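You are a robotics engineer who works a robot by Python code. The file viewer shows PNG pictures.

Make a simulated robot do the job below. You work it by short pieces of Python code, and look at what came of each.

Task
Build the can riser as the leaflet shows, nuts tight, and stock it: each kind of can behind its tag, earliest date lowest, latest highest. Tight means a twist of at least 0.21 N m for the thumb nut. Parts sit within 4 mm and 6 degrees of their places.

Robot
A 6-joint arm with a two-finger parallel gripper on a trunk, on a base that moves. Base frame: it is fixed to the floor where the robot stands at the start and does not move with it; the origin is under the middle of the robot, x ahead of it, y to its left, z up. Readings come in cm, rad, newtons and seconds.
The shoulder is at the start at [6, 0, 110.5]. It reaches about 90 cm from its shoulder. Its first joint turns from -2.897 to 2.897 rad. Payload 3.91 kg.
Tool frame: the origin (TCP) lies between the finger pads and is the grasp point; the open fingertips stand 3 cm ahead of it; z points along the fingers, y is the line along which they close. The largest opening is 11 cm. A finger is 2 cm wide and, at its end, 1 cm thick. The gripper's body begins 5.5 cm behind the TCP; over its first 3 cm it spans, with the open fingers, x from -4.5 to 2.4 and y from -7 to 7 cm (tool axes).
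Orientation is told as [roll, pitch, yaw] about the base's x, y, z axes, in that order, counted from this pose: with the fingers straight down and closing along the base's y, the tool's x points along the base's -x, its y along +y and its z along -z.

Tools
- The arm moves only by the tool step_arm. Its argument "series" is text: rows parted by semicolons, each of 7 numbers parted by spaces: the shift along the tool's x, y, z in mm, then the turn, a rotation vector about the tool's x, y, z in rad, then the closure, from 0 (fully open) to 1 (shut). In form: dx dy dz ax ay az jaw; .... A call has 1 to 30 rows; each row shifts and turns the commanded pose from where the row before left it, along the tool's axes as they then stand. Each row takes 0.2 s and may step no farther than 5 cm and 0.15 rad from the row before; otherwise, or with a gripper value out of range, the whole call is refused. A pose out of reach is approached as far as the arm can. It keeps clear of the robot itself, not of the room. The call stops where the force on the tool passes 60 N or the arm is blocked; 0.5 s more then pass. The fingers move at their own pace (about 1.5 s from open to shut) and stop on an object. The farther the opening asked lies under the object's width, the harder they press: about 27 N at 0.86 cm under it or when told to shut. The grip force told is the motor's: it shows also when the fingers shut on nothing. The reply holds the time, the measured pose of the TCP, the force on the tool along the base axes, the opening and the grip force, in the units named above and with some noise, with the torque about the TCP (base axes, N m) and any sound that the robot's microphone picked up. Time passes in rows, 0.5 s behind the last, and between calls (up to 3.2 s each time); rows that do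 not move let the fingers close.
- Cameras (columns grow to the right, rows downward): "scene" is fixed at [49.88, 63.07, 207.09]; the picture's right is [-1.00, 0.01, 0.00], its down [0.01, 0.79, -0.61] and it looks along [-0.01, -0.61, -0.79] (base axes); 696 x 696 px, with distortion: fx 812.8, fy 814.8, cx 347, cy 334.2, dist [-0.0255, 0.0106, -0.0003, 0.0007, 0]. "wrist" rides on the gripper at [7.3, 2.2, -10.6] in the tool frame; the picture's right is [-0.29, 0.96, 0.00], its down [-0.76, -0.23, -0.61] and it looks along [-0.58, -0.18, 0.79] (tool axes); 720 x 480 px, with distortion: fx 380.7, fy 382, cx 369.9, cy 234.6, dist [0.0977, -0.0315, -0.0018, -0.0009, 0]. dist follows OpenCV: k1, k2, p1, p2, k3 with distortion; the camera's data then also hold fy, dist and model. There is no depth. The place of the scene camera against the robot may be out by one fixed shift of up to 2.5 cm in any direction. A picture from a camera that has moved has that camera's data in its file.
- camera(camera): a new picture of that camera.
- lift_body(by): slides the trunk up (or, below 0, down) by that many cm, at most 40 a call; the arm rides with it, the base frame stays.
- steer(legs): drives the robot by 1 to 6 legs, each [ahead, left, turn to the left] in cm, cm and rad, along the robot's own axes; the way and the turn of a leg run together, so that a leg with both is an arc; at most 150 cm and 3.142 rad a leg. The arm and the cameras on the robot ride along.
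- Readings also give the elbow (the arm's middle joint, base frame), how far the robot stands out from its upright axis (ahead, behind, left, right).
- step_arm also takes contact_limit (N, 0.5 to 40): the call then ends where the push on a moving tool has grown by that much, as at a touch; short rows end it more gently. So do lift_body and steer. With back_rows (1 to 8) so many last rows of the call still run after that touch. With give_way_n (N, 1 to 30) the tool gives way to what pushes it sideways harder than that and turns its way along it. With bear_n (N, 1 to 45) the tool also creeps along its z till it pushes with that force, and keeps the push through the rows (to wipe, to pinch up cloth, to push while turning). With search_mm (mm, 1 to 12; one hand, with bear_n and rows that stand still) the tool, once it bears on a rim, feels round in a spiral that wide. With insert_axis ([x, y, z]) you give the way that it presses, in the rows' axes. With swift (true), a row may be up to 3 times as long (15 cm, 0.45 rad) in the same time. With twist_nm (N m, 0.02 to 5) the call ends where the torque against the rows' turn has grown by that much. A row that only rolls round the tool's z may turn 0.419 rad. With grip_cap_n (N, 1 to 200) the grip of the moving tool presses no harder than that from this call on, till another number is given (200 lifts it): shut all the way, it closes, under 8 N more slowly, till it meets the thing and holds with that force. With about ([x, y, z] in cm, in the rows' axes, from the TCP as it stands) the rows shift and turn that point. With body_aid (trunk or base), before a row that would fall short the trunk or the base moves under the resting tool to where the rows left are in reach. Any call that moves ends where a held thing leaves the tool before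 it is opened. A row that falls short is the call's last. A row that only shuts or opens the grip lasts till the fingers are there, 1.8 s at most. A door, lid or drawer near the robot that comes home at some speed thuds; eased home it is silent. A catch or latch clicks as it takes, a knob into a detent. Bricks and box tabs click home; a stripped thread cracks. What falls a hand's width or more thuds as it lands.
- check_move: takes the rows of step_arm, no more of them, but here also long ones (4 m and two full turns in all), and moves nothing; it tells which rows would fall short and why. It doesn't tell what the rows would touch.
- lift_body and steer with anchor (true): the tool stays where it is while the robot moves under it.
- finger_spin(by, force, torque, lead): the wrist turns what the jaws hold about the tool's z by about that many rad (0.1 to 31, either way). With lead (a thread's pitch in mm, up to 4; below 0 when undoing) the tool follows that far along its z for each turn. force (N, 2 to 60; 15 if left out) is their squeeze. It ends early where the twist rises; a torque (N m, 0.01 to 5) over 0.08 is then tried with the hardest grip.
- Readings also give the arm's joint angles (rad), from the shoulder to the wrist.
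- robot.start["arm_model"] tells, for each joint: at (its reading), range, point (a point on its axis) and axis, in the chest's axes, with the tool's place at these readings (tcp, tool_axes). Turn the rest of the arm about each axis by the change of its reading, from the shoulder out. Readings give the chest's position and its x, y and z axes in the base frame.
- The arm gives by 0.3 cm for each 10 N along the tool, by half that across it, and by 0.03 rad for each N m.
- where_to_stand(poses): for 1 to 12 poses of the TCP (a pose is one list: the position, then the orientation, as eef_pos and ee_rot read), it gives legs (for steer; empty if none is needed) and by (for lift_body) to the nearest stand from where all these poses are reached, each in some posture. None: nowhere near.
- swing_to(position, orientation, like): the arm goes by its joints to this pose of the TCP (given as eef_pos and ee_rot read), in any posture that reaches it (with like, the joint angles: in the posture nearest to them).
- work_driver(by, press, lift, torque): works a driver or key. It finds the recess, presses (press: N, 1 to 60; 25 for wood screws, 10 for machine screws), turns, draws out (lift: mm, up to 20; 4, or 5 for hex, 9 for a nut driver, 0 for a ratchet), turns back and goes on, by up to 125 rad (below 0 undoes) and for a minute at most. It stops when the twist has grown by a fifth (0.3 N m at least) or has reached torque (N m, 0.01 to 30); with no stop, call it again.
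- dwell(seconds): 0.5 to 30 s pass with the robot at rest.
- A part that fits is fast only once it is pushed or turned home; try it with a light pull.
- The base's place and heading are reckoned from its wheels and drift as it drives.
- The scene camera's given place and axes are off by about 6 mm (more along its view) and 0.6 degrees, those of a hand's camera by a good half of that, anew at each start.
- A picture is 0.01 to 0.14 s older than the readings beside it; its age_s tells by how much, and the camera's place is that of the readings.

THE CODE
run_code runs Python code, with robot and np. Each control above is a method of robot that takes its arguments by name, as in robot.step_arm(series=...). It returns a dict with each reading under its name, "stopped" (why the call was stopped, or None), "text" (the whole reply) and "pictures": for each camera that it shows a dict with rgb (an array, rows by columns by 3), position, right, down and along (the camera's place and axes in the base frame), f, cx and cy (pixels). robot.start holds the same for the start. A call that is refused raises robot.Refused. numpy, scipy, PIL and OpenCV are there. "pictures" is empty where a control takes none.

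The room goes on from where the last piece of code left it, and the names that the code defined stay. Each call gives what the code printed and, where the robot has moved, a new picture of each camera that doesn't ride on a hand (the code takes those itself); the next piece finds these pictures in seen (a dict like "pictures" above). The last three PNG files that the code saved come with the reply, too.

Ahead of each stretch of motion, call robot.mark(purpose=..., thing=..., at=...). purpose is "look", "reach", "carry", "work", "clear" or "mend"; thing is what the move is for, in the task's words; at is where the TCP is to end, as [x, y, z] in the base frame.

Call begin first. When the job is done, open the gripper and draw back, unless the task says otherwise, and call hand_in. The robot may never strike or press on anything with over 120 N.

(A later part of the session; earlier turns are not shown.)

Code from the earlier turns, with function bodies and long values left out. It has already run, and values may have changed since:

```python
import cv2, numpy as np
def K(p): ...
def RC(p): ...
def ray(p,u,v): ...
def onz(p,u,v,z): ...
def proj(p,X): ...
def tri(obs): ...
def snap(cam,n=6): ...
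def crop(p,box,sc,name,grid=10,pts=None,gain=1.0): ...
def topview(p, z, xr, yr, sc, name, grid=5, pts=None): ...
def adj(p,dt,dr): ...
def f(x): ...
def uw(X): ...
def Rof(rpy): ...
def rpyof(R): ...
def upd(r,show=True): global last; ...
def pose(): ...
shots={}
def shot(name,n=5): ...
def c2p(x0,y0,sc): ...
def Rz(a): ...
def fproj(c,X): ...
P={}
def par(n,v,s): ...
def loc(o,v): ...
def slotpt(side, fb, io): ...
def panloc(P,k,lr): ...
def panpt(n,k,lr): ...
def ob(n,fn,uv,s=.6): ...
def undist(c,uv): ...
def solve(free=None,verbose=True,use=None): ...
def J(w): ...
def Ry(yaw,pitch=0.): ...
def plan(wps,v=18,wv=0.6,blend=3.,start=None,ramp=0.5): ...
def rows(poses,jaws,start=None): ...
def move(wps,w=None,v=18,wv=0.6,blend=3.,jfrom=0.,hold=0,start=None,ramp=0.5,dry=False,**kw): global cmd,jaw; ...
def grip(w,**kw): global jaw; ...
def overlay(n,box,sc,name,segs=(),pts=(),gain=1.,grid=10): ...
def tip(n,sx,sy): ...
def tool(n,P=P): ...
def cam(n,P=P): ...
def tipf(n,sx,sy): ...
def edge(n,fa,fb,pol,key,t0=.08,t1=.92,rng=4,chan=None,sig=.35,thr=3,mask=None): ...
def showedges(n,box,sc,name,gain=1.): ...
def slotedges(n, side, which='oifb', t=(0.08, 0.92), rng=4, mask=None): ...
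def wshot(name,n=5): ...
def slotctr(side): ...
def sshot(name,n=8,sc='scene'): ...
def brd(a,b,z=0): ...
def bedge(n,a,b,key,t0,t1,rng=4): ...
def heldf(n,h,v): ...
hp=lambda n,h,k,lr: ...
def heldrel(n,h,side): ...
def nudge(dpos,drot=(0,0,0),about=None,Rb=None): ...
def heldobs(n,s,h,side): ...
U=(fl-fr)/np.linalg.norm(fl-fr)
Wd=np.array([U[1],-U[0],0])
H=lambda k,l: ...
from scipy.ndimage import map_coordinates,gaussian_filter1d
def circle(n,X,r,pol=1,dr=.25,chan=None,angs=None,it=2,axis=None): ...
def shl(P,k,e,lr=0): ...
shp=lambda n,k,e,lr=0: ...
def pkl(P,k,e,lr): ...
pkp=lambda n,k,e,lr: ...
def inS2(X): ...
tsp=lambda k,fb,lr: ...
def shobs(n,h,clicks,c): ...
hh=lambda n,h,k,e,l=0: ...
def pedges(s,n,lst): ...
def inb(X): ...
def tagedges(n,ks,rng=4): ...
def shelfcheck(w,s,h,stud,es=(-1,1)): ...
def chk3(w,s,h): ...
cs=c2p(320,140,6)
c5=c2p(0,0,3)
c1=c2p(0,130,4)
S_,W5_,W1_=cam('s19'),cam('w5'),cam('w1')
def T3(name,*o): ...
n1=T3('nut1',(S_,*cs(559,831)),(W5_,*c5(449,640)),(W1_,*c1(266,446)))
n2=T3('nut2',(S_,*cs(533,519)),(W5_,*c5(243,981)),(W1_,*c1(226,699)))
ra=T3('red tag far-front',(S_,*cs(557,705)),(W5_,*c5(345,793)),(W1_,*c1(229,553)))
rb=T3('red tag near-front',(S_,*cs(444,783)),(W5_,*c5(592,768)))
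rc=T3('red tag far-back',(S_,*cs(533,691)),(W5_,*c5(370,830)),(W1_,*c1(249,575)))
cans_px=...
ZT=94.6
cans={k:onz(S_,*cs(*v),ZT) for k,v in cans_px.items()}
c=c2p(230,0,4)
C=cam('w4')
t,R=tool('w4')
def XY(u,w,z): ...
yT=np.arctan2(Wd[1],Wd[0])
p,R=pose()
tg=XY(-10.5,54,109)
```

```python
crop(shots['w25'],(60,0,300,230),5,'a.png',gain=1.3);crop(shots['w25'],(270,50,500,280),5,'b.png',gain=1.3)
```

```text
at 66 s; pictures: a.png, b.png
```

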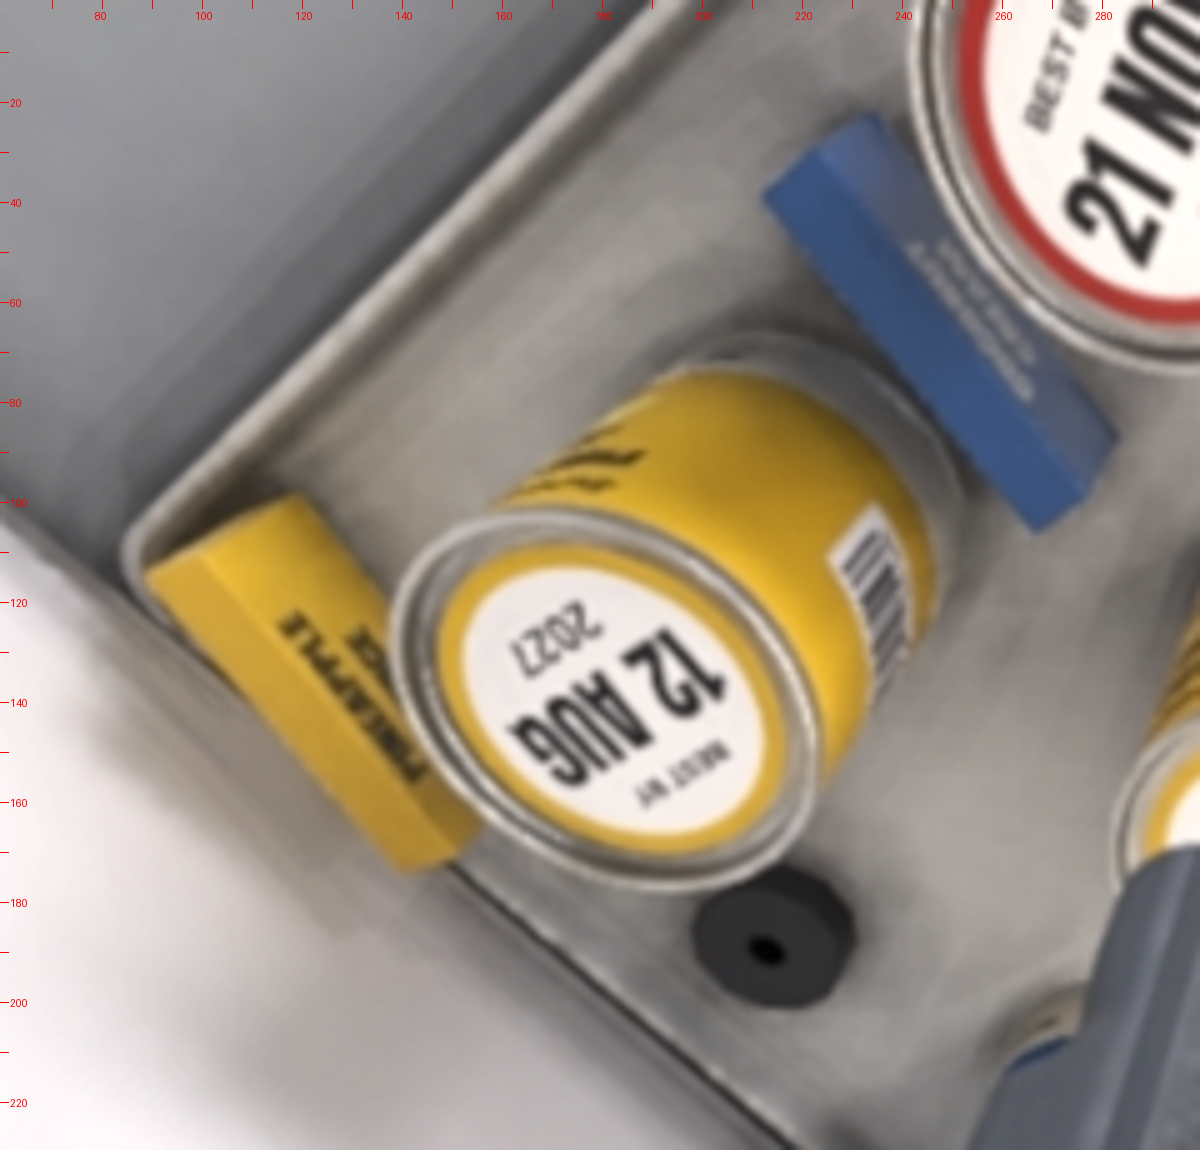

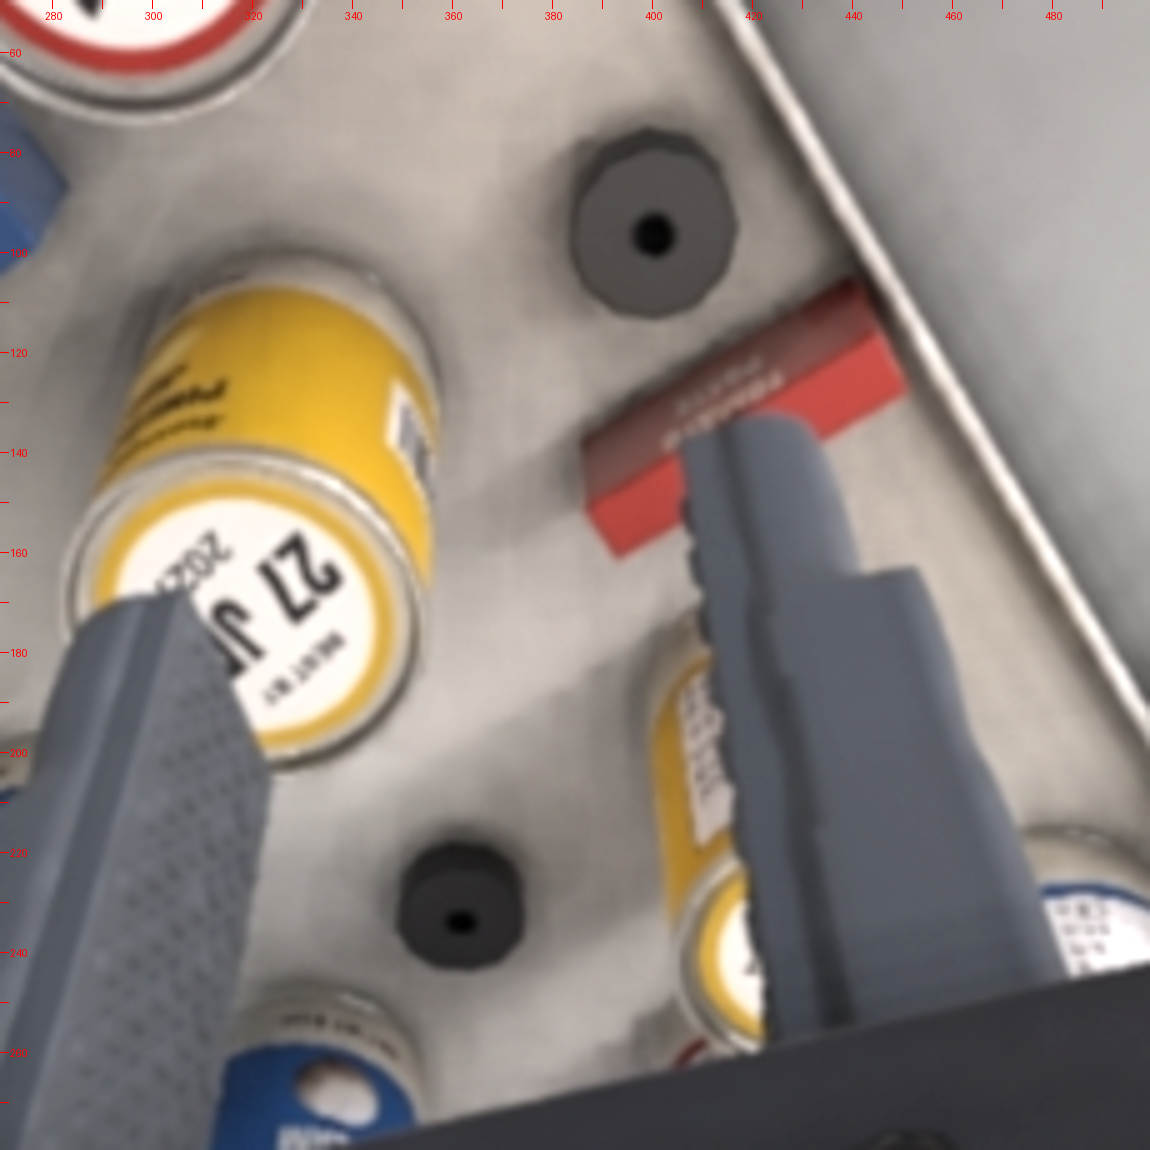

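```python
ca=c2p(60,0,5);cb=c2p(270,50,5)
par('tagd',[5.3,1.0,3.0],[.5,.3,.5]);par('zz',[86.3,87.8,94.65],[.4,.5,.5])  # tray floor, nut top, can top
# tag pose: x,y,yaw; its printed face looks along local -x, its length runs along local y
par('tR',[39.9,-48.2,yT-.2],[2,2,.4]);par('tB',np.r_[XY(-17.8,49,0)[:2],yT-np.pi/2],[2,2,.4]);par('tY',np.r_[XY(-31.2,47.8,0)[:2],yT-np.pi/2],[2,2,.4])
def tgl(P,fb,lr,top): L,T,H=P['tagd'];return [fb*T/2,lr*L/2,H*top]
tgp=lambda n,fb,lr,top:(lambda P:np.r_[P[n][:2],P['zz'][0]]+Rz(P[n][2])@tgl(P,fb,lr,top))
for s,c,n,a,xy in [('w25',cb,'tR',(-1,-1,1),(583,511)),('w25',cb,'tR',(1,-1,1),(619,561)),('w25',cb,'tR',(-1,1,1),(877,332)),('w25',cb,'tR',(1,1,1),(909,386)),('w25',cb,'tR',(-1,-1,0),(581,442)),('w25',cb,'tR',(-1,1,0),(853,278)),
 ('w5',c5,'tR',(-1,-1,1),(345,793)),('w5',c5,'tR',(1,-1,1),(370,830)),('w5',c5,'tR',(-1,1,1),(592,768)),('w5',c5,'tR',(1,1,1),(610,806)),('w5',c5,'tR',(-1,-1,0),(410,714)),('w5',c5,'tR',(-1,1,0),(618,697)),
 ('s19',cs,'tR',(-1,-1,1),(557,705)),('s19',cs,'tR',(1,-1,1),(533,691)),('s19',cs,'tR',(1,1,1),(421,776)),
 ('w25',ca,'tB',(1,-1,1),(761,194)),('w25',ca,'tB',(-1,-1,1),(812,155)),('w25',ca,'tB',(1,1,1),(1037,535)),('w25',ca,'tB',(-1,1,1),(1086,497)),('w25',ca,'tB',(-1,1,0),(1119,438)),('w25',ca,'tB',(-1,-1,0),(872,110)),
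 ('s19',cs,'tB',(1,-1,1),(1008,820)),('s19',cs,'tB',(-1,-1,0),(976,900)),
 ('w25',ca,'tY',(1,-1,1),(143,574)),('w25',ca,'tY',(-1,-1,1),(195,541)),('w25',ca,'tY',(1,1,1),(404,873)),('w25',ca,'tY',(-1,-1,0),(298,494)),
 ('s19',cs,'tY',(1,1,1),(1143,545)),('s19',cs,'tY',(1,-1,1),(1256,632)),('s19',cs,'tY',(-1,1,1),(1122,562))]: ob(s,tgp(n,*a),c(*xy),.7)
nutp=lambda n:(lambda P:np.r_[P[n],P['zz'][1]]);canp=lambda n:(lambda P:np.r_[P[n],P['zz'][2]])
par('n1',n1[:2],2);par('n2',n2[:2],2);par('n3',XY(-29.5,55.5,0)[:2],2)
for n,o in dict(n1=[('s19',cs(559,831)),('w5',c5(449,640)),('w1',c1(266,446)),('w25',cb(654,235))],n2=[('s19',cs(533,519)),('w5',c5(243,981)),('w1',c1(226,699)),('w25',cb(461,922))],n3=[('w25',ca(767,950))]).items():
    for s,uv in o: ob(s,nutp(n),uv,.5)
for k,v in cans_px.items():
    par(k,cans[k][:2],2);X,r,e=circle('s19',cans[k],1.65,pol=-1,dr=.3,chan=[0,0,1] if k[0]!='B' else [1,0,0]);ob('s19',canp(k),fproj(cam('s19'),X)[0],.3);print(k,X-cans[k],r,e)
for k,angs in(('Y_aug',None),('Y_jan',np.arange(-70,170,10)),('R_nov',np.arange(-170,30,10))):
    X,r,e=circle('w25',cans[k],1.65,pol=-1,dr=.45,chan=[0,0,1],angs=angs,it=3);print('w25',k,X-cans[k],r,e);ob('w25',canp(k),fproj(cam('w25'),X)[0],.5)
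ob('w1',canp('Y_may'),c1(282,795),1)
solve(free=['tagd','zz','tR','tB','tY','n1','n2','n3','n_w25']+list(cans),verbose=False)
for k in('tagd','zz','n_w25'): print(k,P[k])
for k in ['tR','tB','tY','n1','n2','n3']+list(cans): print(k,P[k],uw(np.r_[P[k][:2],0])[:2], np.degrees(P[k][2]-yT) if len(P[k])>2 else '')
C=cam('w25');print('wall foot',[uw(onz(C,*uv,86.05)).round(2).tolist() for uv in((1,52),(40,80),(70,104))])
print('rim L',[uw(onz(C,*cb(*xy),87.0)).round(2).tolist() for xy in((735,15),(880,265),(1140,705))],[uw(onz(cam('w5'),*c5(*xy),87.0)).round(2).tolist() for xy in((290,50),(740,880))])
print('rim R',[uw(onz(C,*ca(*xy),87.0)).round(2).tolist() for xy in((135,560),(520,922),(780,1138))],'front',[uw(onz(C,*ca(*xy),87.0)).round(2).tolist() for xy in((200,470),(640,25))])
print('can outer',circle('w25',canp('Y_aug')(P),2.5,pol=-1,dr=.2,angs=np.arange(-120,0,8),it=1),'nut',circle('w25',nutp('n1')(P),1.3,pol=1,dr=.2,angs=np.arange(-150,40,8)))
```

```text
R_feb [-0.014 -0.02   0.   ] 1.8607750373738057 0.05272608952591275
B_oct [0.02 0.11 0.  ] 1.8745953641600026 0.024171918883828903
R_jun [0.005 0.071 0.   ] 1.8884597831499883 0.025641855755970427
B_mar [-0.018  0.047  0.   ] 1.862961663006196 0.022915342597491287
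B_x [-0.028  0.103  0.   ] 1.8707700267345404 0.017719090956734608
Y_may [-0.045  0.087  0.   ] 1.8625099827231526 0.07754338274804887
Y_jan [0.059 0.012 0.   ] 1.8500333584663646 0.04509124723603799
Y_aug [-0.042  0.06   0.   ] 1.8615814285448462 0.0360605073237858
R_nov [-0.016 -0.048  0.   ] 1.871982328933165 0.023943945740868205
w25 Y_aug [0.034 0.015 0.   ] 1.9088702642690896 0.003952186301775209
w25 Y_jan [ 0.108 -0.061  0.   ] 1.9029770354455882 2.2443719771642137e-15
w25 R_nov [ 0.028 -0.128  0.   ] 1.914436747570213 1.4636428511562547e-15
{'s0': 0.42, 'w1': 0.52, 'w0': 0.5, 'w2': 0.37, 'w3': 0.45, 'w5': 1.01, 'w9': 0.54, 'w10': 0.61, 'w11': 0.61, 'w13': 0.35, 'w14': 0.24, 's16': 0.32, 'w16': 0.49, 's11': 0.39, 's12': 0.08, 's17': 0.09, 'w19': 0.28, 'w21': 0.36, 's21': 0.2, 'w22': 0.37, 's22': 0.4, 's23': 0.46, 'w25': 0.47, 's19': 0.37, 'w1e': 0.14, 's0e': 0.13, 'w2e': 0.09, 'w3e': 0.12, 'w0e': 0.13, 'w5e': 0.39, 's5e': 0.16, 'w6e': 0.07, 'w9e': 0.12, 'w11e': 0.32, 's11e': 0.17, 'w16e': 0.1, 's16e': 0.12, 'w17e': 0.1, 's19e': 0.22, 's18e': 0.14, 's21e': 0.1, 'w21e': 0.21, 'w22e': 0.24, 'w23e': 0.23}
tagd [5.56  1.098 2.853]
zz [86.206 87.747 94.567]
n_w25 [ 0.012  0.121 -0.113  0.001  0.001  0.001]
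tR [ 40.009 -47.799  -0.736] [-10.403  61.459] -1.7016618075891923
tB [ 25.703 -46.08   -2.301] [-18.379  49.459] -91.39490300791448
tY [ 16.154 -54.81   -2.507] [-31.218  47.859] -103.19839957182732
n1 [ 37.683 -45.169] [-9.912 57.982] 
n2 [ 38.05  -59.685] [-20.718  67.683] 
n3 [ 22.983 -58.249] [-29.402  55.287] 
R_feb [ 42.538 -71.573] [-26.85   78.812] 
B_oct [ 35.971 -66.088] [-26.938  70.256] 
R_jun [ 46.055 -62.459] [-17.633  75.572] 
B_mar [ 29.973 -60.752] [-26.771  62.229] 
B_x [ 50.551 -57.68 ] [-11.08   75.892] 
Y_may [ 43.055 -53.576] [-12.822  67.526] 
Y_jan [ 32.494 -50.044] [-16.988  57.198] 
Y_aug [ 23.088 -50.089] [-23.126  50.071] 
R_nov [ 29.319 -40.962] [-12.138  48.889] 
wall foot [[-34.44, 38.34, 86.05], [-34.07, 41.05, 86.05], [-33.97, 43.41, 86.05]]
rim L [[-7.24, 56.13, 87.0], [-7.14, 60.83, 87.0], [-6.95, 71.36, 87.0]] [[-7.05, 47.31, 87.0], [-6.81, 66.86, 87.0]]
rim R [[-32.68, 44.61, 87.0], [-33.32, 52.45, 87.0], [-33.26, 58.7, 87.0]] front [[-30.42, 44.34, 87.0], [-19.42, 44.19, 87.0]]
can outer (array([ 22.977, -49.68 ,  94.567]), np.float64(2.832077186709679), 0.044287204655513016) nut (array([ 37.657, -45.186,  87.747]), np.float64(1.389306613121256), 0.0137368647105814)
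at 66 s; pictures: none, as the robot has not moved
```

```python
def boxpts(x,y,z,s=.45):
    g=[np.linspace(a,b,max(2,int(np.ceil(abs(b-a)/s))+1)) for a,b in(x,y,z)];G=np.stack(np.meshgrid(*g,indexing='ij'),-1)
    m=np.zeros(G.shape[:3],bool);m[[0,-1]]=1;m[:,[0,-1]]=1;m[:,:,[0,-1]]=1;return G[m]
def handpts(w):
    d={}
    d['tip']=np.concatenate([boxpts((-1,1),(s*w/2,s*(w/2+1.1)),(.2,3.05),.3) for s in(1,-1)])
    d['finger']=np.concatenate([boxpts((-1,1),(s*w/2,s*(w/2+1.6)),(-4,.2)) for s in(1,-1)]+[boxpts((-1.3,1.3),(s*w/2,s*(w/2+1.8)),(-5.5,-4)) for s in(1,-1)])
    d['body']=np.concatenate([boxpts((-2.5,2.5),(-6.2,6.2),(-10,-5.5),.7),boxpts((-5,-2.4),(-2.2,2.2),(-10.5,-5.5),.7)])
    a=np.linspace(0,2*np.pi,24,endpoint=False);d['wrist']=np.array([[4.4*np.cos(t),4.4*np.sin(t),z] for t in a for z in np.arange(-25,-9.9,1.5)])
    d['cam']=boxpts((6,10.6),(.3,4.6),(-14.2,-9.4),1.)
    return d
def sdbox(Q,ctr,yaw,half):
    q=np.abs((Q-ctr)@Rz(yaw))-half;return np.linalg.norm(np.maximum(q,0),axis=1)+np.minimum(q.max(1),0)
def sdcyl(Q,xy,r,z0,z1):
    q=np.stack([np.hypot(Q[:,0]-xy[0],Q[:,1]-xy[1])-r,np.abs(Q[:,2]-(z0+z1)/2)-(z1-z0)/2],1);return np.linalg.norm(np.maximum(q,0),axis=1)+np.minimum(q.max(1),0)
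gone=set();placed={};NUTS=['n1','n2','n3']
def env():
    E={};zf=P['zz'][0]
    for k in cans:
        if k not in gone: E[k]=lambda Q,k=k:sdcyl(Q,P[k],2.6,zf,P['zz'][2])
    for k in NUTS:
        if k not in gone: E[k]=lambda Q,k=k:sdcyl(Q,P[k],1.4,zf,P['zz'][1])
    for k in('tR','tB','tY'):
        if k not in gone: E[k]=lambda Q,k=k:sdbox(Q,np.r_[P[k][:2],zf+1.45],P[k][2],np.array([.56,2.78,1.45]))
    E['rimL']=lambda Q:sdbox(Q,XY(-7.1,62,86.6),yT,np.array([18,.45,.5]));E['rimR']=lambda Q:sdbox(Q,XY(-33.3,62,86.6),yT,np.array([18,.45,.5]));E['rimF']=lambda Q:sdbox(Q,XY(-20,44.3,86.6),yT,np.array([.45,13.3,.5]))
    E['wall']=lambda Q:Q@U+34.0;E['backwall']=lambda Q:90.5-Q@Wd
    E['shelf']=lambda Q:sdbox(Q,XY(15,78,130.5),yT,np.array([14,55,2.5]))
    def leaf(Q):
        q=np.stack([Q@Wd-71,Q@U-15.8,Q[:,2]-86.1],1);t=LEAN;q=np.stack([q[:,0]*np.cos(t)-q[:,2]*np.sin(t),q[:,1],q[:,0]*np.sin(t)+q[:,2]*np.cos(t)],1)
        return sdbox(q,np.array([.2,0,15.3]),0,np.array([.3,21.1,15.3]))
    E['leaflet']=leaf
    b=P['board'];by=b[3]
    E['board']=lambda Q:sdbox(Q,loc(b,[-4.5,0,-1]),by,np.array([12.5,14.7,1]))
    E['low']=lambda Q:sdbox(Q,loc(b,[-3.7,0,4.75]),by,np.array([3,10.4,.65]));E['high']=lambda Q:sdbox(Q,loc(b,[3.87,0,9.2]),by,np.array([3,10.4,.65]))
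    E['low2']=lambda Q:sdbox(Q,loc(b,[-3.7,0,4.5]),by,np.array([3,14.5,.4]));E['high2']=lambda Q:sdbox(Q,loc(b,[3.87,0,8.95]),by,np.array([3,14.5,.4]))
    for s in(1,-1):
        E['riser%d'%s]=lambda Q,s=s:sdbox(Q,loc(b,[3.55,s*12.77,4.25]),by,np.array([3.5,.6,4.3]))
    for k,f in placed.items(): E['p_'+k]=f
    return E
def clear(p,R,w,skip=(),n=3,extra=None):
    E=env();out=[];H=handpts(w)
    if extra is not None: H['held']=extra
    for hn,pts in H.items():
        Q=p+pts@R.T
        for k,f in E.items():
            if k not in skip: out.append((round(float(f(Q).min()),2),hn,k))
    return sorted(out)[:n]
# lean of the leaflet from its side edges
for uv,u0 in(((299,157),-5.25),((122,267),36.9)):
    o,d=ray(cam('s0'),*uv);X=o+d*(u0-o@U)/(d@U);q=uw(X);print(q,np.degrees(np.arctan2(q[1]-71.05,q[2]-86.1)))
LEAN=np.radians(25)
for n in NUTS:
    print(n)
    for dy in range(-90,91,15): print(dy,clear(np.r_[P[n],86.9+3.05],Ry(yT+np.radians(dy)),3.7,skip=[n]))
```

```text
[ -5.25   83.238 106.995] 30.25480705497564
[ 36.9    81.955 111.651] 23.111686249374543
n1
-90 [(-0.05, 'tip', 'tR'), (0.64, 'finger', 'tR'), (0.88, 'body', 'Y_jan')]
-75 [(-0.18, 'tip', 'tR'), (0.63, 'tip', 'rimL'), (0.64, 'finger', 'tR')]
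-60 [(-0.11, 'tip', 'tR'), (0.02, 'tip', 'rimL'), (0.64, 'finger', 'tR')]
-45 [(-0.2, 'tip', 'rimL'), (0.18, 'tip', 'tR'), (0.64, 'finger', 'tR')]
-30 [(-0.2, 'tip', 'rimL'), (0.65, 'tip', 'tR'), (0.67, 'finger', 'Y_jan')]
-15 [(-0.2, 'tip', 'rimL'), (0.79, 'finger', 'Y_jan'), (0.88, 'body', 'Y_jan')]
0 [(-0.2, 'tip', 'rimL'), (0.83, 'finger', 'Y_jan'), (0.88, 'body', 'Y_jan')]
15 [(-0.2, 'tip', 'rimL'), (0.65, 'finger', 'Y_jan'), (0.88, 'body', 'Y_jan')]
30 [(-0.2, 'tip', 'rimL'), (0.53, 'tip', 'tR'), (0.7, 'finger', 'tR')]
45 [(-0.2, 'tip', 'rimL'), (0.1, 'tip', 'tR'), (0.64, 'finger', 'tR')]
60 [(-0.14, 'tip', 'tR'), (0.02, 'tip', 'rimL'), (0.64, 'finger', 'tR')]
75 [(-0.17, 'tip', 'tR'), (0.63, 'tip', 'rimL'), (0.64, 'finger', 'tR')]
90 [(-0.05, 'tip', 'tR'), (0.64, 'finger', 'tR'), (0.93, 'body', 'R_nov')]
n2
-90 [(0.88, 'body', 'B_oct'), (0.88, 'body', 'R_jun'), (1.21, 'body', 'B_mar')]
-75 [(0.88, 'body', 'B_mar'), (0.88, 'body', 'B_oct'), (0.88, 'body', 'R_jun')]
-60 [(0.88, 'body', 'B_mar'), (0.88, 'body', 'B_oct'), (0.88, 'body', 'R_jun')]
-45 [(0.88, 'body', 'B_mar'), (0.88, 'body', 'B_oct'), (0.88, 'body', 'R_jun')]
-30 [(0.88, 'body', 'B_mar'), (0.88, 'body', 'B_oct'), (0.88, 'body', 'Y_may')]
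-15 [(0.67, 'finger', 'B_oct'), (0.88, 'body', 'B_mar'), (0.88, 'body', 'B_oct')]
0 [(0.27, 'finger', 'B_oct'), (0.88, 'body', 'B_oct'), (0.88, 'body', 'Y_may')]
15 [(0.42, 'finger', 'B_oct'), (0.88, 'body', 'B_oct'), (0.88, 'body', 'Y_may')]
30 [(0.42, 'finger', 'B_oct'), (0.88, 'body', 'B_oct'), (0.88, 'body', 'Y_may')]
45 [(0.27, 'finger', 'B_oct'), (0.88, 'body', 'B_oct'), (0.96, 'body', 'Y_may')]
60 [(0.67, 'finger', 'B_oct'), (0.88, 'body', 'B_oct'), (0.88, 'body', 'Y_may')]
75 [(0.88, 'body', 'R_jun'), (0.88, 'body', 'Y_may'), (0.92, 'body', 'B_oct')]
90 [(0.88, 'body', 'R_jun'), (0.93, 'body', 'Y_may'), (1.3, 'body', 'B_mar')]
n3
-90 [(-0.4, 'body', 'wall'), (0.2, 'wrist', 'wall'), (0.88, 'body', 'B_mar')]
-75 [(-0.8, 'body', 'wall'), (0.2, 'wrist', 'wall'), (0.88, 'body', 'B_mar')]
-60 [(-0.83, 'body', 'wall'), (0.2, 'wrist', 'wall'), (0.88, 'body', 'B_mar')]
-45 [(-1.55, 'body', 'wall'), (0.2, 'wrist', 'wall'), (0.65, 'tip', 'rimR')]
-30 [(-2.02, 'body', 'wall'), (0.2, 'wrist', 'wall'), (0.39, 'tip', 'rimR')]
-15 [(-2.04, 'body', 'wall'), (0.2, 'wrist', 'wall'), (0.34, 'tip', 'rimR')]
0 [(-1.6, 'body', 'wall'), (0.2, 'wrist', 'wall'), (0.5, 'tip', 'rimR')]
15 [(-2.04, 'body', 'wall'), (0.2, 'wrist', 'wall'), (0.34, 'tip', 'rimR')]
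30 [(-2.02, 'body', 'wall'), (-0.44, 'cam', 'wall'), (0.2, 'wrist', 'wall')]
45 [(-2.69, 'cam', 'wall'), (-1.55, 'body', 'wall'), (0.2, 'wrist', 'wall')]
60 [(-4.43, 'cam', 'wall'), (-0.67, 'body', 'wall'), (0.2, 'wrist', 'wall')]
75 [(-5.56, 'cam', 'wall'), (0.2, 'wrist', 'wall'), (0.58, 'body', 'wall')]
90 [(-6.0, 'cam', 'wall'), (0.2, 'wrist', 'wall'), (0.88, 'body', 'B_mar')]
at 66 s; pictures: none, as the robot has not moved
```

```python
yn=yT-np.radians(5)
g=np.r_[P['n1'],87.1+3.05]
def pathclear(wps,w,skip=(),extra=None,**kw):
    ps=plan(wps,**kw);p0=pose();o=[]
    for q,Q in ps: o+=clear(q,Q,w,skip,2,extra)
    o=sorted(o);seen_=set();r=[]
    for x in o:
        if x[1:] not in seen_: seen_.add(x[1:]);r.append(x)
    return r[:4]
wps=[(g+[0,0,10],Ry(yn)),(g+[0,0,2.6],Ry(yn))]
print(pathclear(wps,3.7))
robot.mark(purpose='reach',thing='thumb nut',at=list(g))
move(wps,v=12,w=3.6)
wshot('w26',8)
overlay('w26',(0,0,720,480),2,'a.png',grid=0,pts=[nutp('n1')(P)]+[tgp('tR',a,b,1)(P) for a in(1,-1) for b in(1,-1)])
```

```text
[(1.07, 'finger', 'Y_jan'), (1.57, 'tip', 'Y_jan'), (2.85, 'wrist', 'shelf'), (9.91, 'body', 'shelf')]
t 68.7 pos [37.63, -44.99, 92.61] rot [-0.007, -0.004, -0.789] F [0.0, 0.2, 0.3] T [0.02, -0.01, 0.01] w 3.6 g 0.1 stop None
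  err [-0.05  0.18 -0.14] [-0.008  0.002  0.004] q [0.478, 0.894, 0.0, 1.316, -0.005, 0.925, -0.4] trunk [-54.5, 4.5]
   ["joints allow a turn about the tool's z of: [3.316, -2.618]"]
at 69 s; pictures: scene, a.png
```

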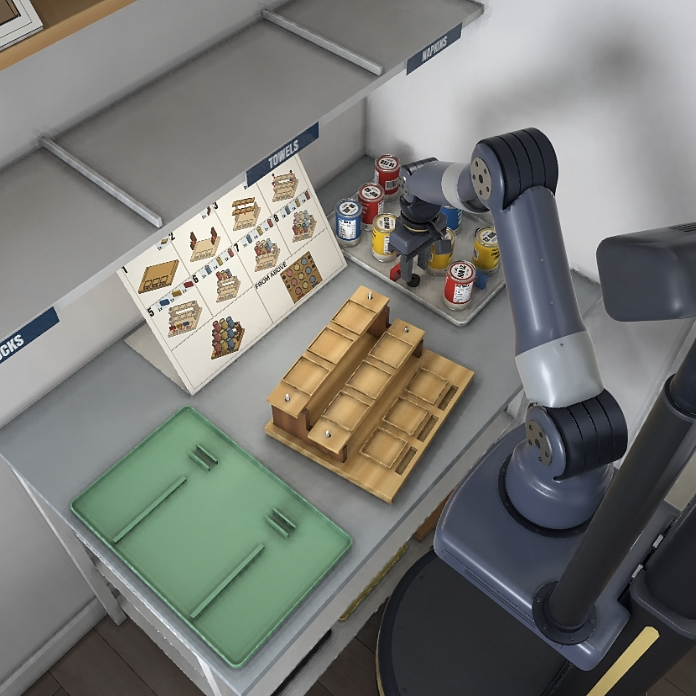

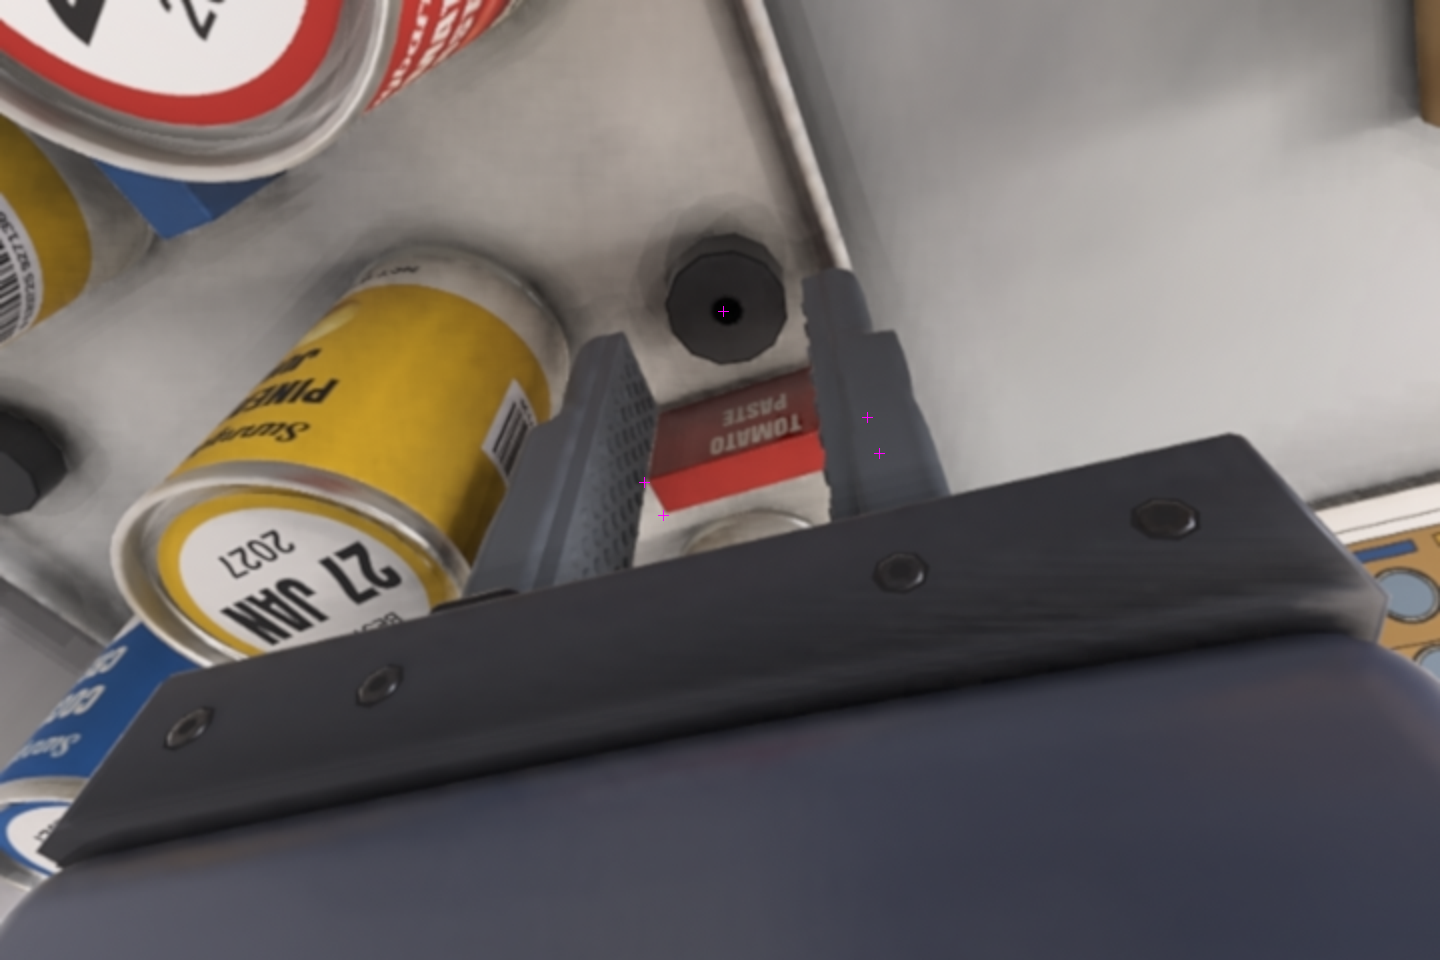

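```python
def nutfit(s,n):
    X,r,e=circle(s,nutp(n)(P),.31,pol=1,dr=.2,it=3);ob(s,nutp(n),fproj(cam(s),X)[0],.3);return X,r,e
def flats(s,X,yaw):
    c=cam(s);img=c['rgb'].astype(float).mean(2);A=np.radians(np.arange(-100,101,2.));rr=np.linspace(1.15,1.6,46);out=[]
    for a in A+yaw:
        uv=fproj(c,X+np.outer(rr,[np.cos(a),np.sin(a),0]));g=gaussian_filter1d(map_coordinates(img,[uv[:,1],uv[:,0]],order=3,prefilter=False),1.5,order=1);out.append(rr[np.argmax(g)])
    out=np.array(out);M=np.c_[np.ones_like(A),np.cos(A),np.sin(A),np.cos(12*A),np.sin(12*A)];k=np.linalg.lstsq(M,out,rcond=None)[0]
    return dict(r=k[0].round(3),amp=np.hypot(k[3],k[4]).round(3),flat_deg=np.degrees(np.arctan2(-k[4],-k[3])/12).round(1))
print(nutfit('w26','n1'))
c=c2p(0,0,2);ob('w26',tgp('tR',-1,-1,1),c(648,481),1);ob('w26',tgp('tR',1,-1,1),c(668,512),1);ob('w26',tgp('tB',1,1,1),c(166,238),1)
X,r,e=circle('w26',canp('Y_jan')(P),1.9,pol=-1,dr=.3,chan=[0,0,1],angs=np.arange(60,220,8),it=3);print(X-canp('Y_jan')(P),r)
solve(free=['n_w26','n1','zz','n_w25'],verbose=False);print(P['n_w26'],P['n1'],P['zz'])
print(flats('w26',nutp('n1')(P),yn))
overlay('w26',(300,90,440,210),8,'a.png',pts=[nutp('n1')(P)],gain=1.8)
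```

```text
(array([ 37.746, -45.121,  87.747]), np.float64(0.33372564508208036), 0.007520387267770638)
[0.119 0.201 0.   ] 1.8863597597136261
{'s0': 0.42, 'w1': 0.52, 'w0': 0.5, 'w2': 0.37, 'w3': 0.45, 'w5': 1.01, 'w9': 0.54, 'w10': 0.61, 'w11': 0.61, 'w13': 0.35, 'w14': 0.24, 's16': 0.32, 'w16': 0.49, 's11': 0.39, 's12': 0.08, 's17': 0.09, 'w19': 0.28, 'w21': 0.36, 's21': 0.2, 'w22': 0.37, 's22': 0.4, 's23': 0.46, 'w25': 0.47, 's19': 0.38, 'w26': 0.41, 'w1e': 0.14, 's0e': 0.13, 'w2e': 0.09, 'w3e': 0.12, 'w0e': 0.13, 'w5e': 0.39, 's5e': 0.16, 'w6e': 0.07, 'w9e': 0.12, 'w11e': 0.32, 's11e': 0.17, 'w16e': 0.1, 's16e': 0.12, 'w17e': 0.1, 's19e': 0.22, 's18e': 0.14, 's21e': 0.1, 'w21e': 0.21, 'w22e': 0.24, 'w23e': 0.23}
[ 0.022 -0.059  0.076 -0.     0.001  0.   ] [ 37.68  -45.184] [86.196 87.743 94.566]
{'r': np.float64(1.356), 'amp': np.float64(0.019), 'flat_deg': np.float64(-9.2)}
at 69 s; pictures: a.png
```

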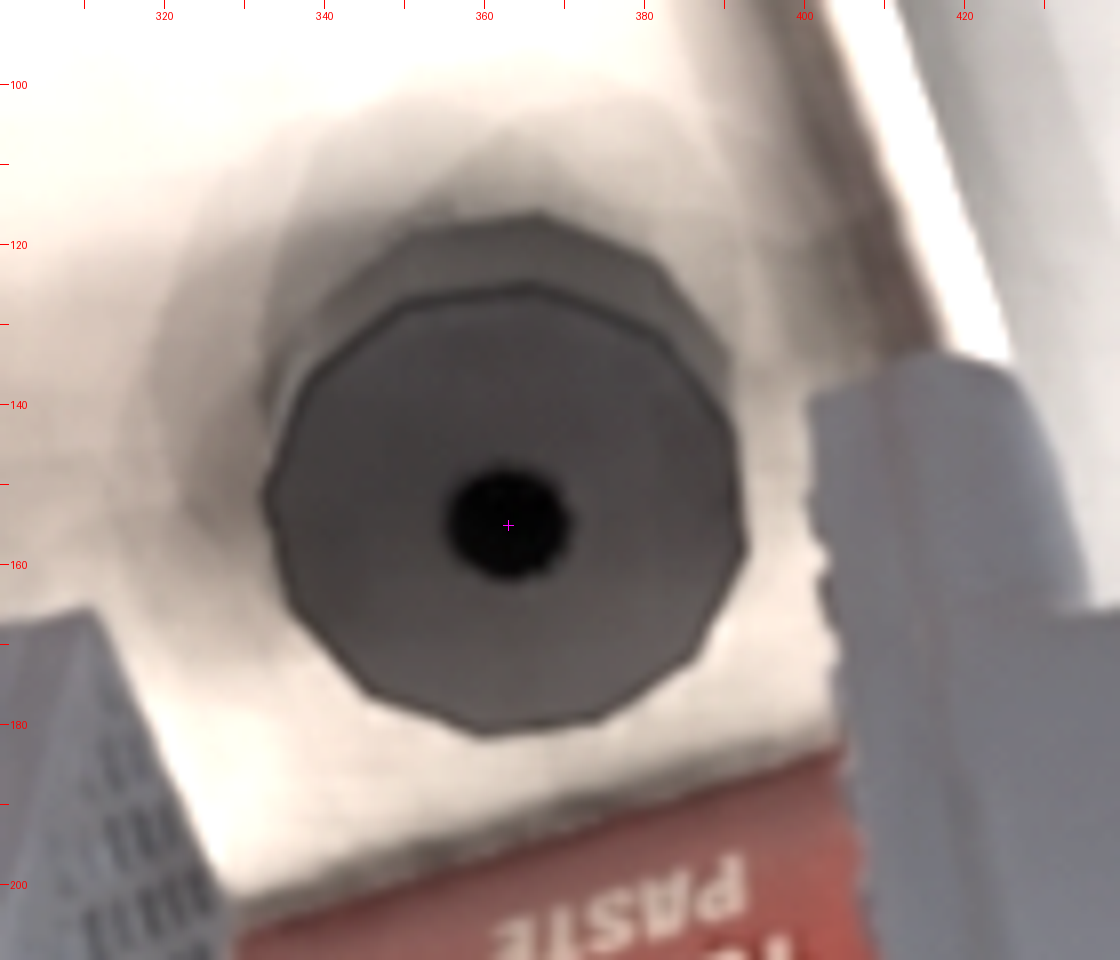

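```python
yn1=yn-np.radians(9.2)
g=np.r_[P['n1'],90.1]-P['n_w26'][:3]
robot.mark(purpose='reach',thing='thumb nut',at=list(g))
r=move([(g+[0,0,1.2],Ry(yn1)),(g,Ry(yn1))],v=2.5,wv=.3,contact_limit=3,ramp=.2,blend=.4)
wshot('w27')
if r['stopped'] is None: grip(0)
wshot('w28')
overlay('w27',(270,100,450,280),5,'a.png',pts=[nutp('n1')(P)],gain=1.5)
overlay('w28',(270,100,450,280),5,'b.png',pts=[nutp('n1')(P)],gain=1.5)
```

```text
t 70.7 pos [37.72, -45.17, 90.42] rot [0.007, 0.004, -0.955] F [-1.5, 1.1, 2.4] T [0.11, -0.02, 0.05] w 3.6 g 0.1 stop stopped in row 7: the force on the tool changed by as much as was asked; the commanded pose now lies on the row's line, as far along as the tool got
  err [ 0.06 -0.04  0.4 ] [ 0.007 -0.003 -0.001] q [0.483, 0.944, 0.0, 1.304, 0.007, 0.897, -0.243] trunk [-54.5, 4.5]
   ["joints allow a turn about the tool's z of: [3.142, -2.618]", "stopped in row 7: the force on the tool changed by as much as was asked; the commanded pose now lies on the row's line, as far along as the tool got"]
at 71 s; pictures: scene, a.png, b.png
```

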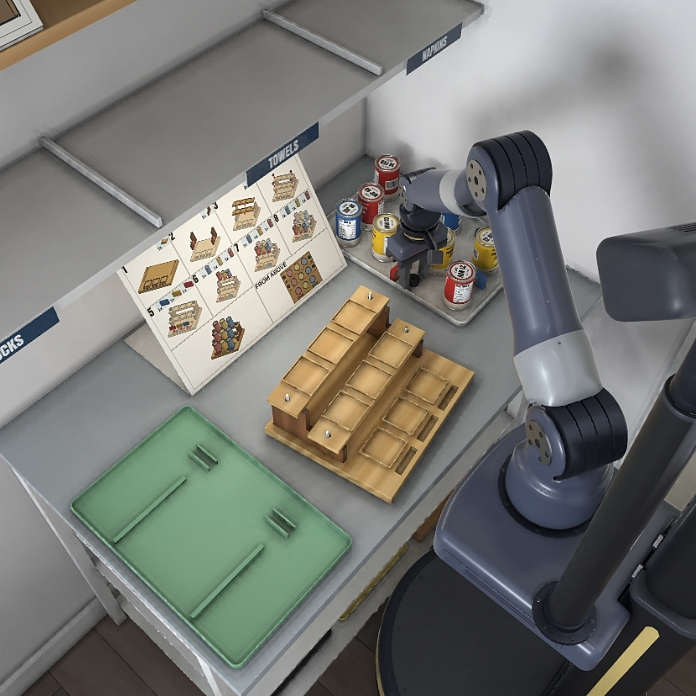

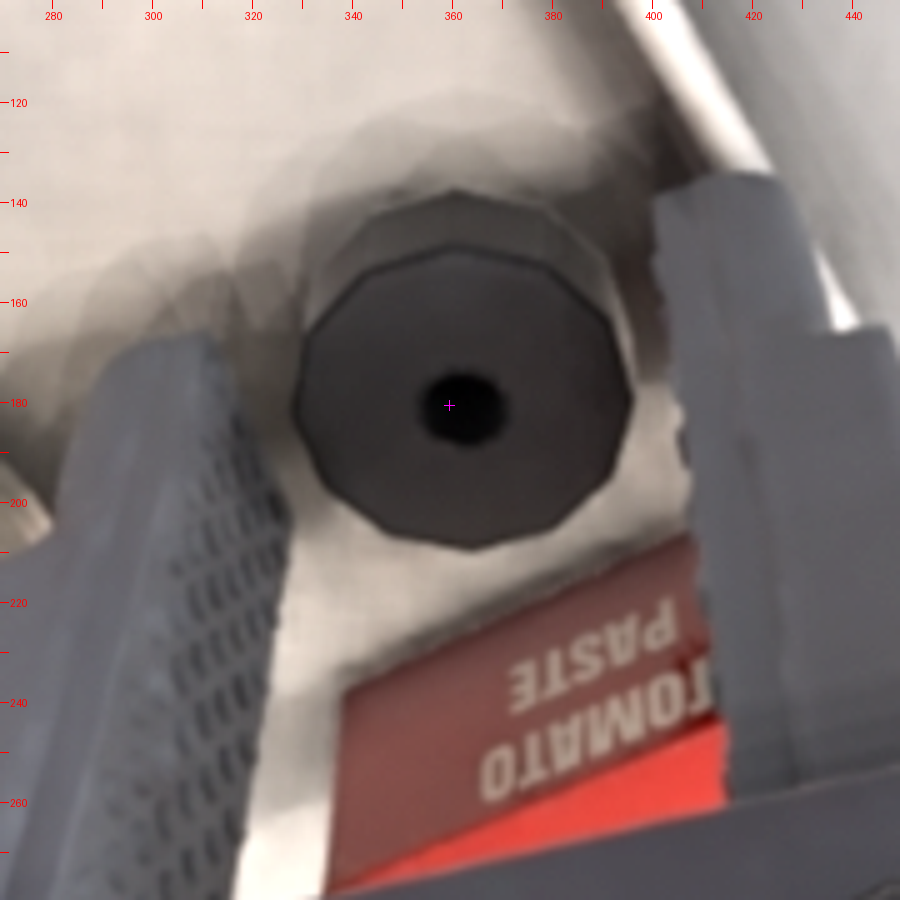

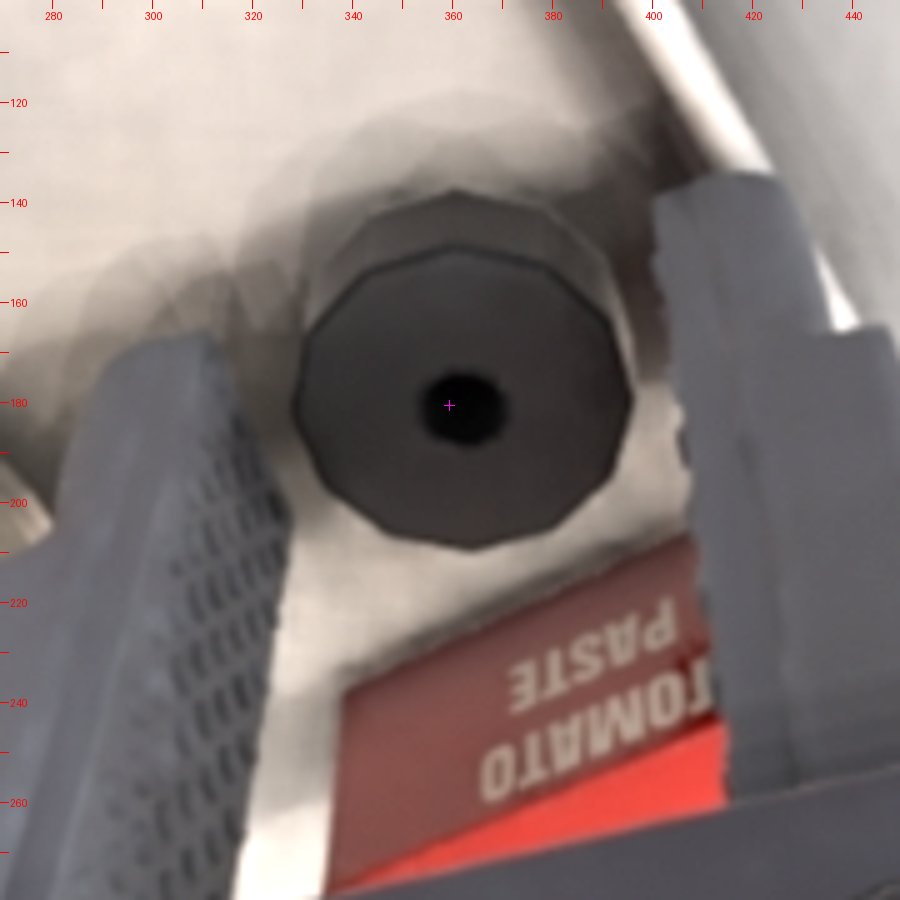

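```python
p,R=pose()
robot.mark(purpose='reach',thing='thumb nut',at=list(p-[0,0,.4]))
jaw=J(2.85)
upd(robot.step_arm(series='0 0 -1 0 0 0 %.4f;0 0 0 0 0 0 %.4f'%(jaw,jaw)))
p,R=pose()
r=move([(np.r_[p[:2],89.95],R)],v=1.2,contact_limit=2.5,ramp=.2)
wshot('w29')
overlay('w29',(270,100,450,280),5,'a.png',pts=[nutp('n1')(P)],gain=1.5)
```

```text
t 71.5 pos [37.68, -45.12, 90.51] rot [0.007, 0.004, -0.955] F [0.4, -0.9, -0.1] T [-0.02, 0.01, 0.0] w 2.87 g 0.1 stop None
t 72.7 pos [37.66, -45.15, 90.47] rot [0.007, 0.004, -0.955] F [0.9, 0.2, -0.8] T [0.01, -0.01, 0.0] w 2.87 g 0.0 stop stopped in row 3: the force on the tool changed by as much as was asked; the commanded pose now lies on the row's line, as far along as the tool got
  err [-0.02 -0.03  0.52] [-0. -0. -0.] q [0.483, 0.944, 0.0, 1.3, 0.007, 0.901, -0.244] trunk [-54.5, 4.5]
   ["joints allow a turn about the tool's z of: [3.142, -2.618]", "stopped in row 3: the force on the tool changed by as much as was asked; the commanded pose now lies on the row's line, as far along as the tool got"]
at 73 s; pictures: scene, a.png
```

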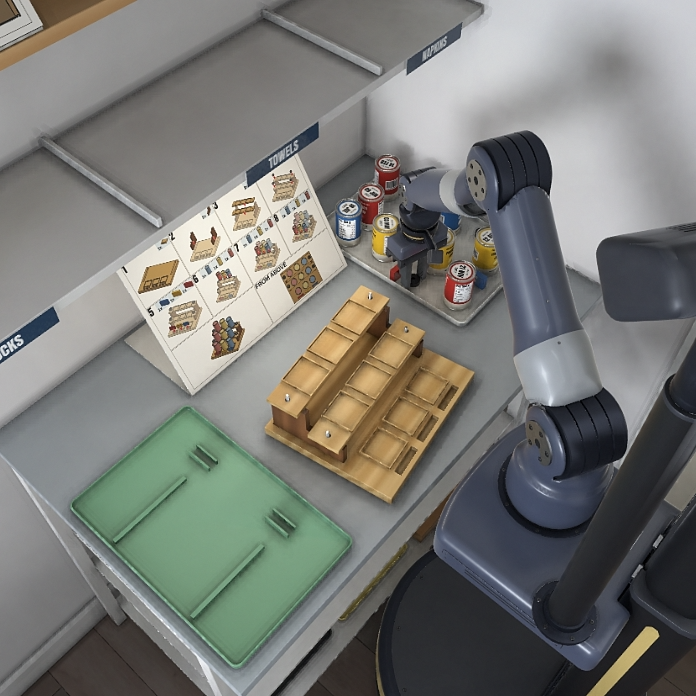

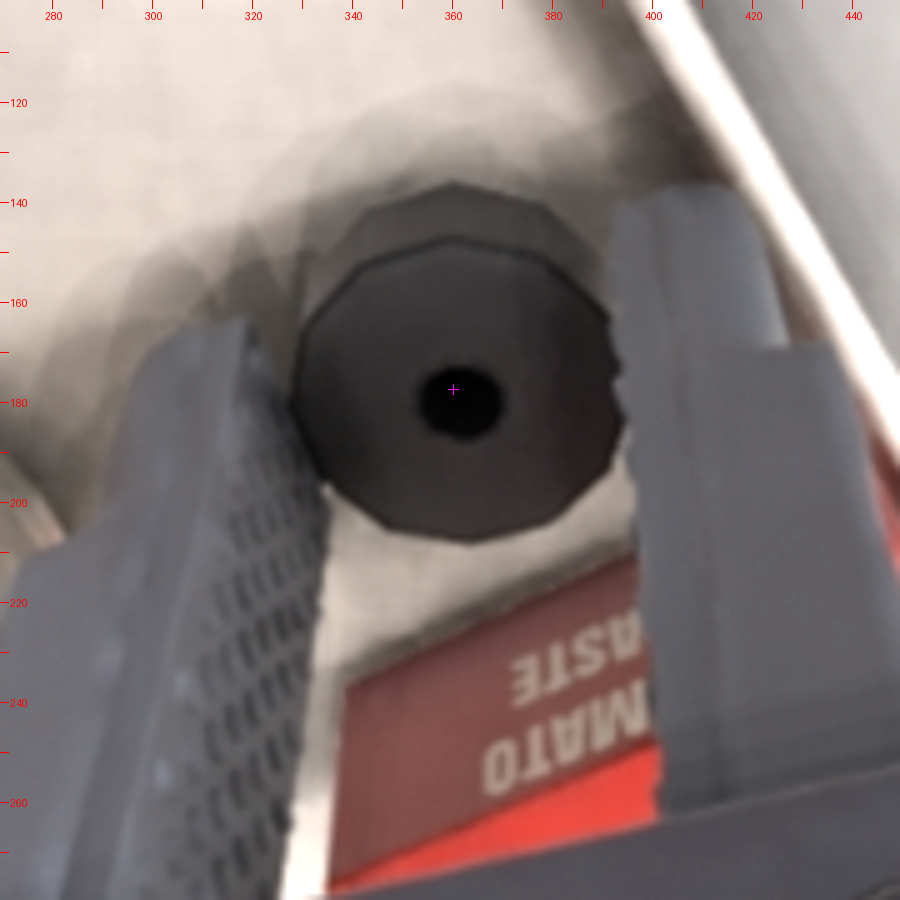

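```python
p,R=pose();d=R@[0,-.65,0];d[2]=0
print(clear(p+d-[0,0,.6],R,2.9,skip=['n1']))
robot.mark(purpose='mend',thing='thumb nut',at=list(p+d-[0,0,.55]))
r=move([(p+d,Ry(yn1)),(np.r_[(p+d)[:2],89.9],Ry(yn1))],v=1.5,contact_limit=3,ramp=.2,blend=.1)
wshot('w30')
if r['stopped'] is None: grip(0)
wshot('w31')
overlay('w31',(270,100,450,280),5,'a.png',gain=1.5)
```

```text
[(0.25, 'tip', 'rimL'), (0.51, 'finger', 'Y_jan'), (0.75, 'body', 'Y_jan')]
t 74.2 pos [37.11, -45.55, 89.87] rot [0.001, -0.003, -0.955] F [-0.4, -0.5, -0.7] T [-0.05, 0.01, 0.0] w 2.87 g 0.0 stop None
  err [-0.02 -0.02 -0.03] [-0.002 -0.003 -0.001] q [0.494, 0.955, 0.0, 1.304, 0.002, 0.881, -0.253] trunk [-54.5, 4.5]
   ["joints allow a turn about the tool's z of: [3.142, -2.618]"]
t 74.8 pos [37.16, -45.51, 89.9] rot [-0.001, -0.002, -0.955] F [0.7, -1.0, -0.7] T [0.0, 0.02, -0.02] w 2.69 g 26.7 stop None
at 75 s; pictures: scene, a.png
```

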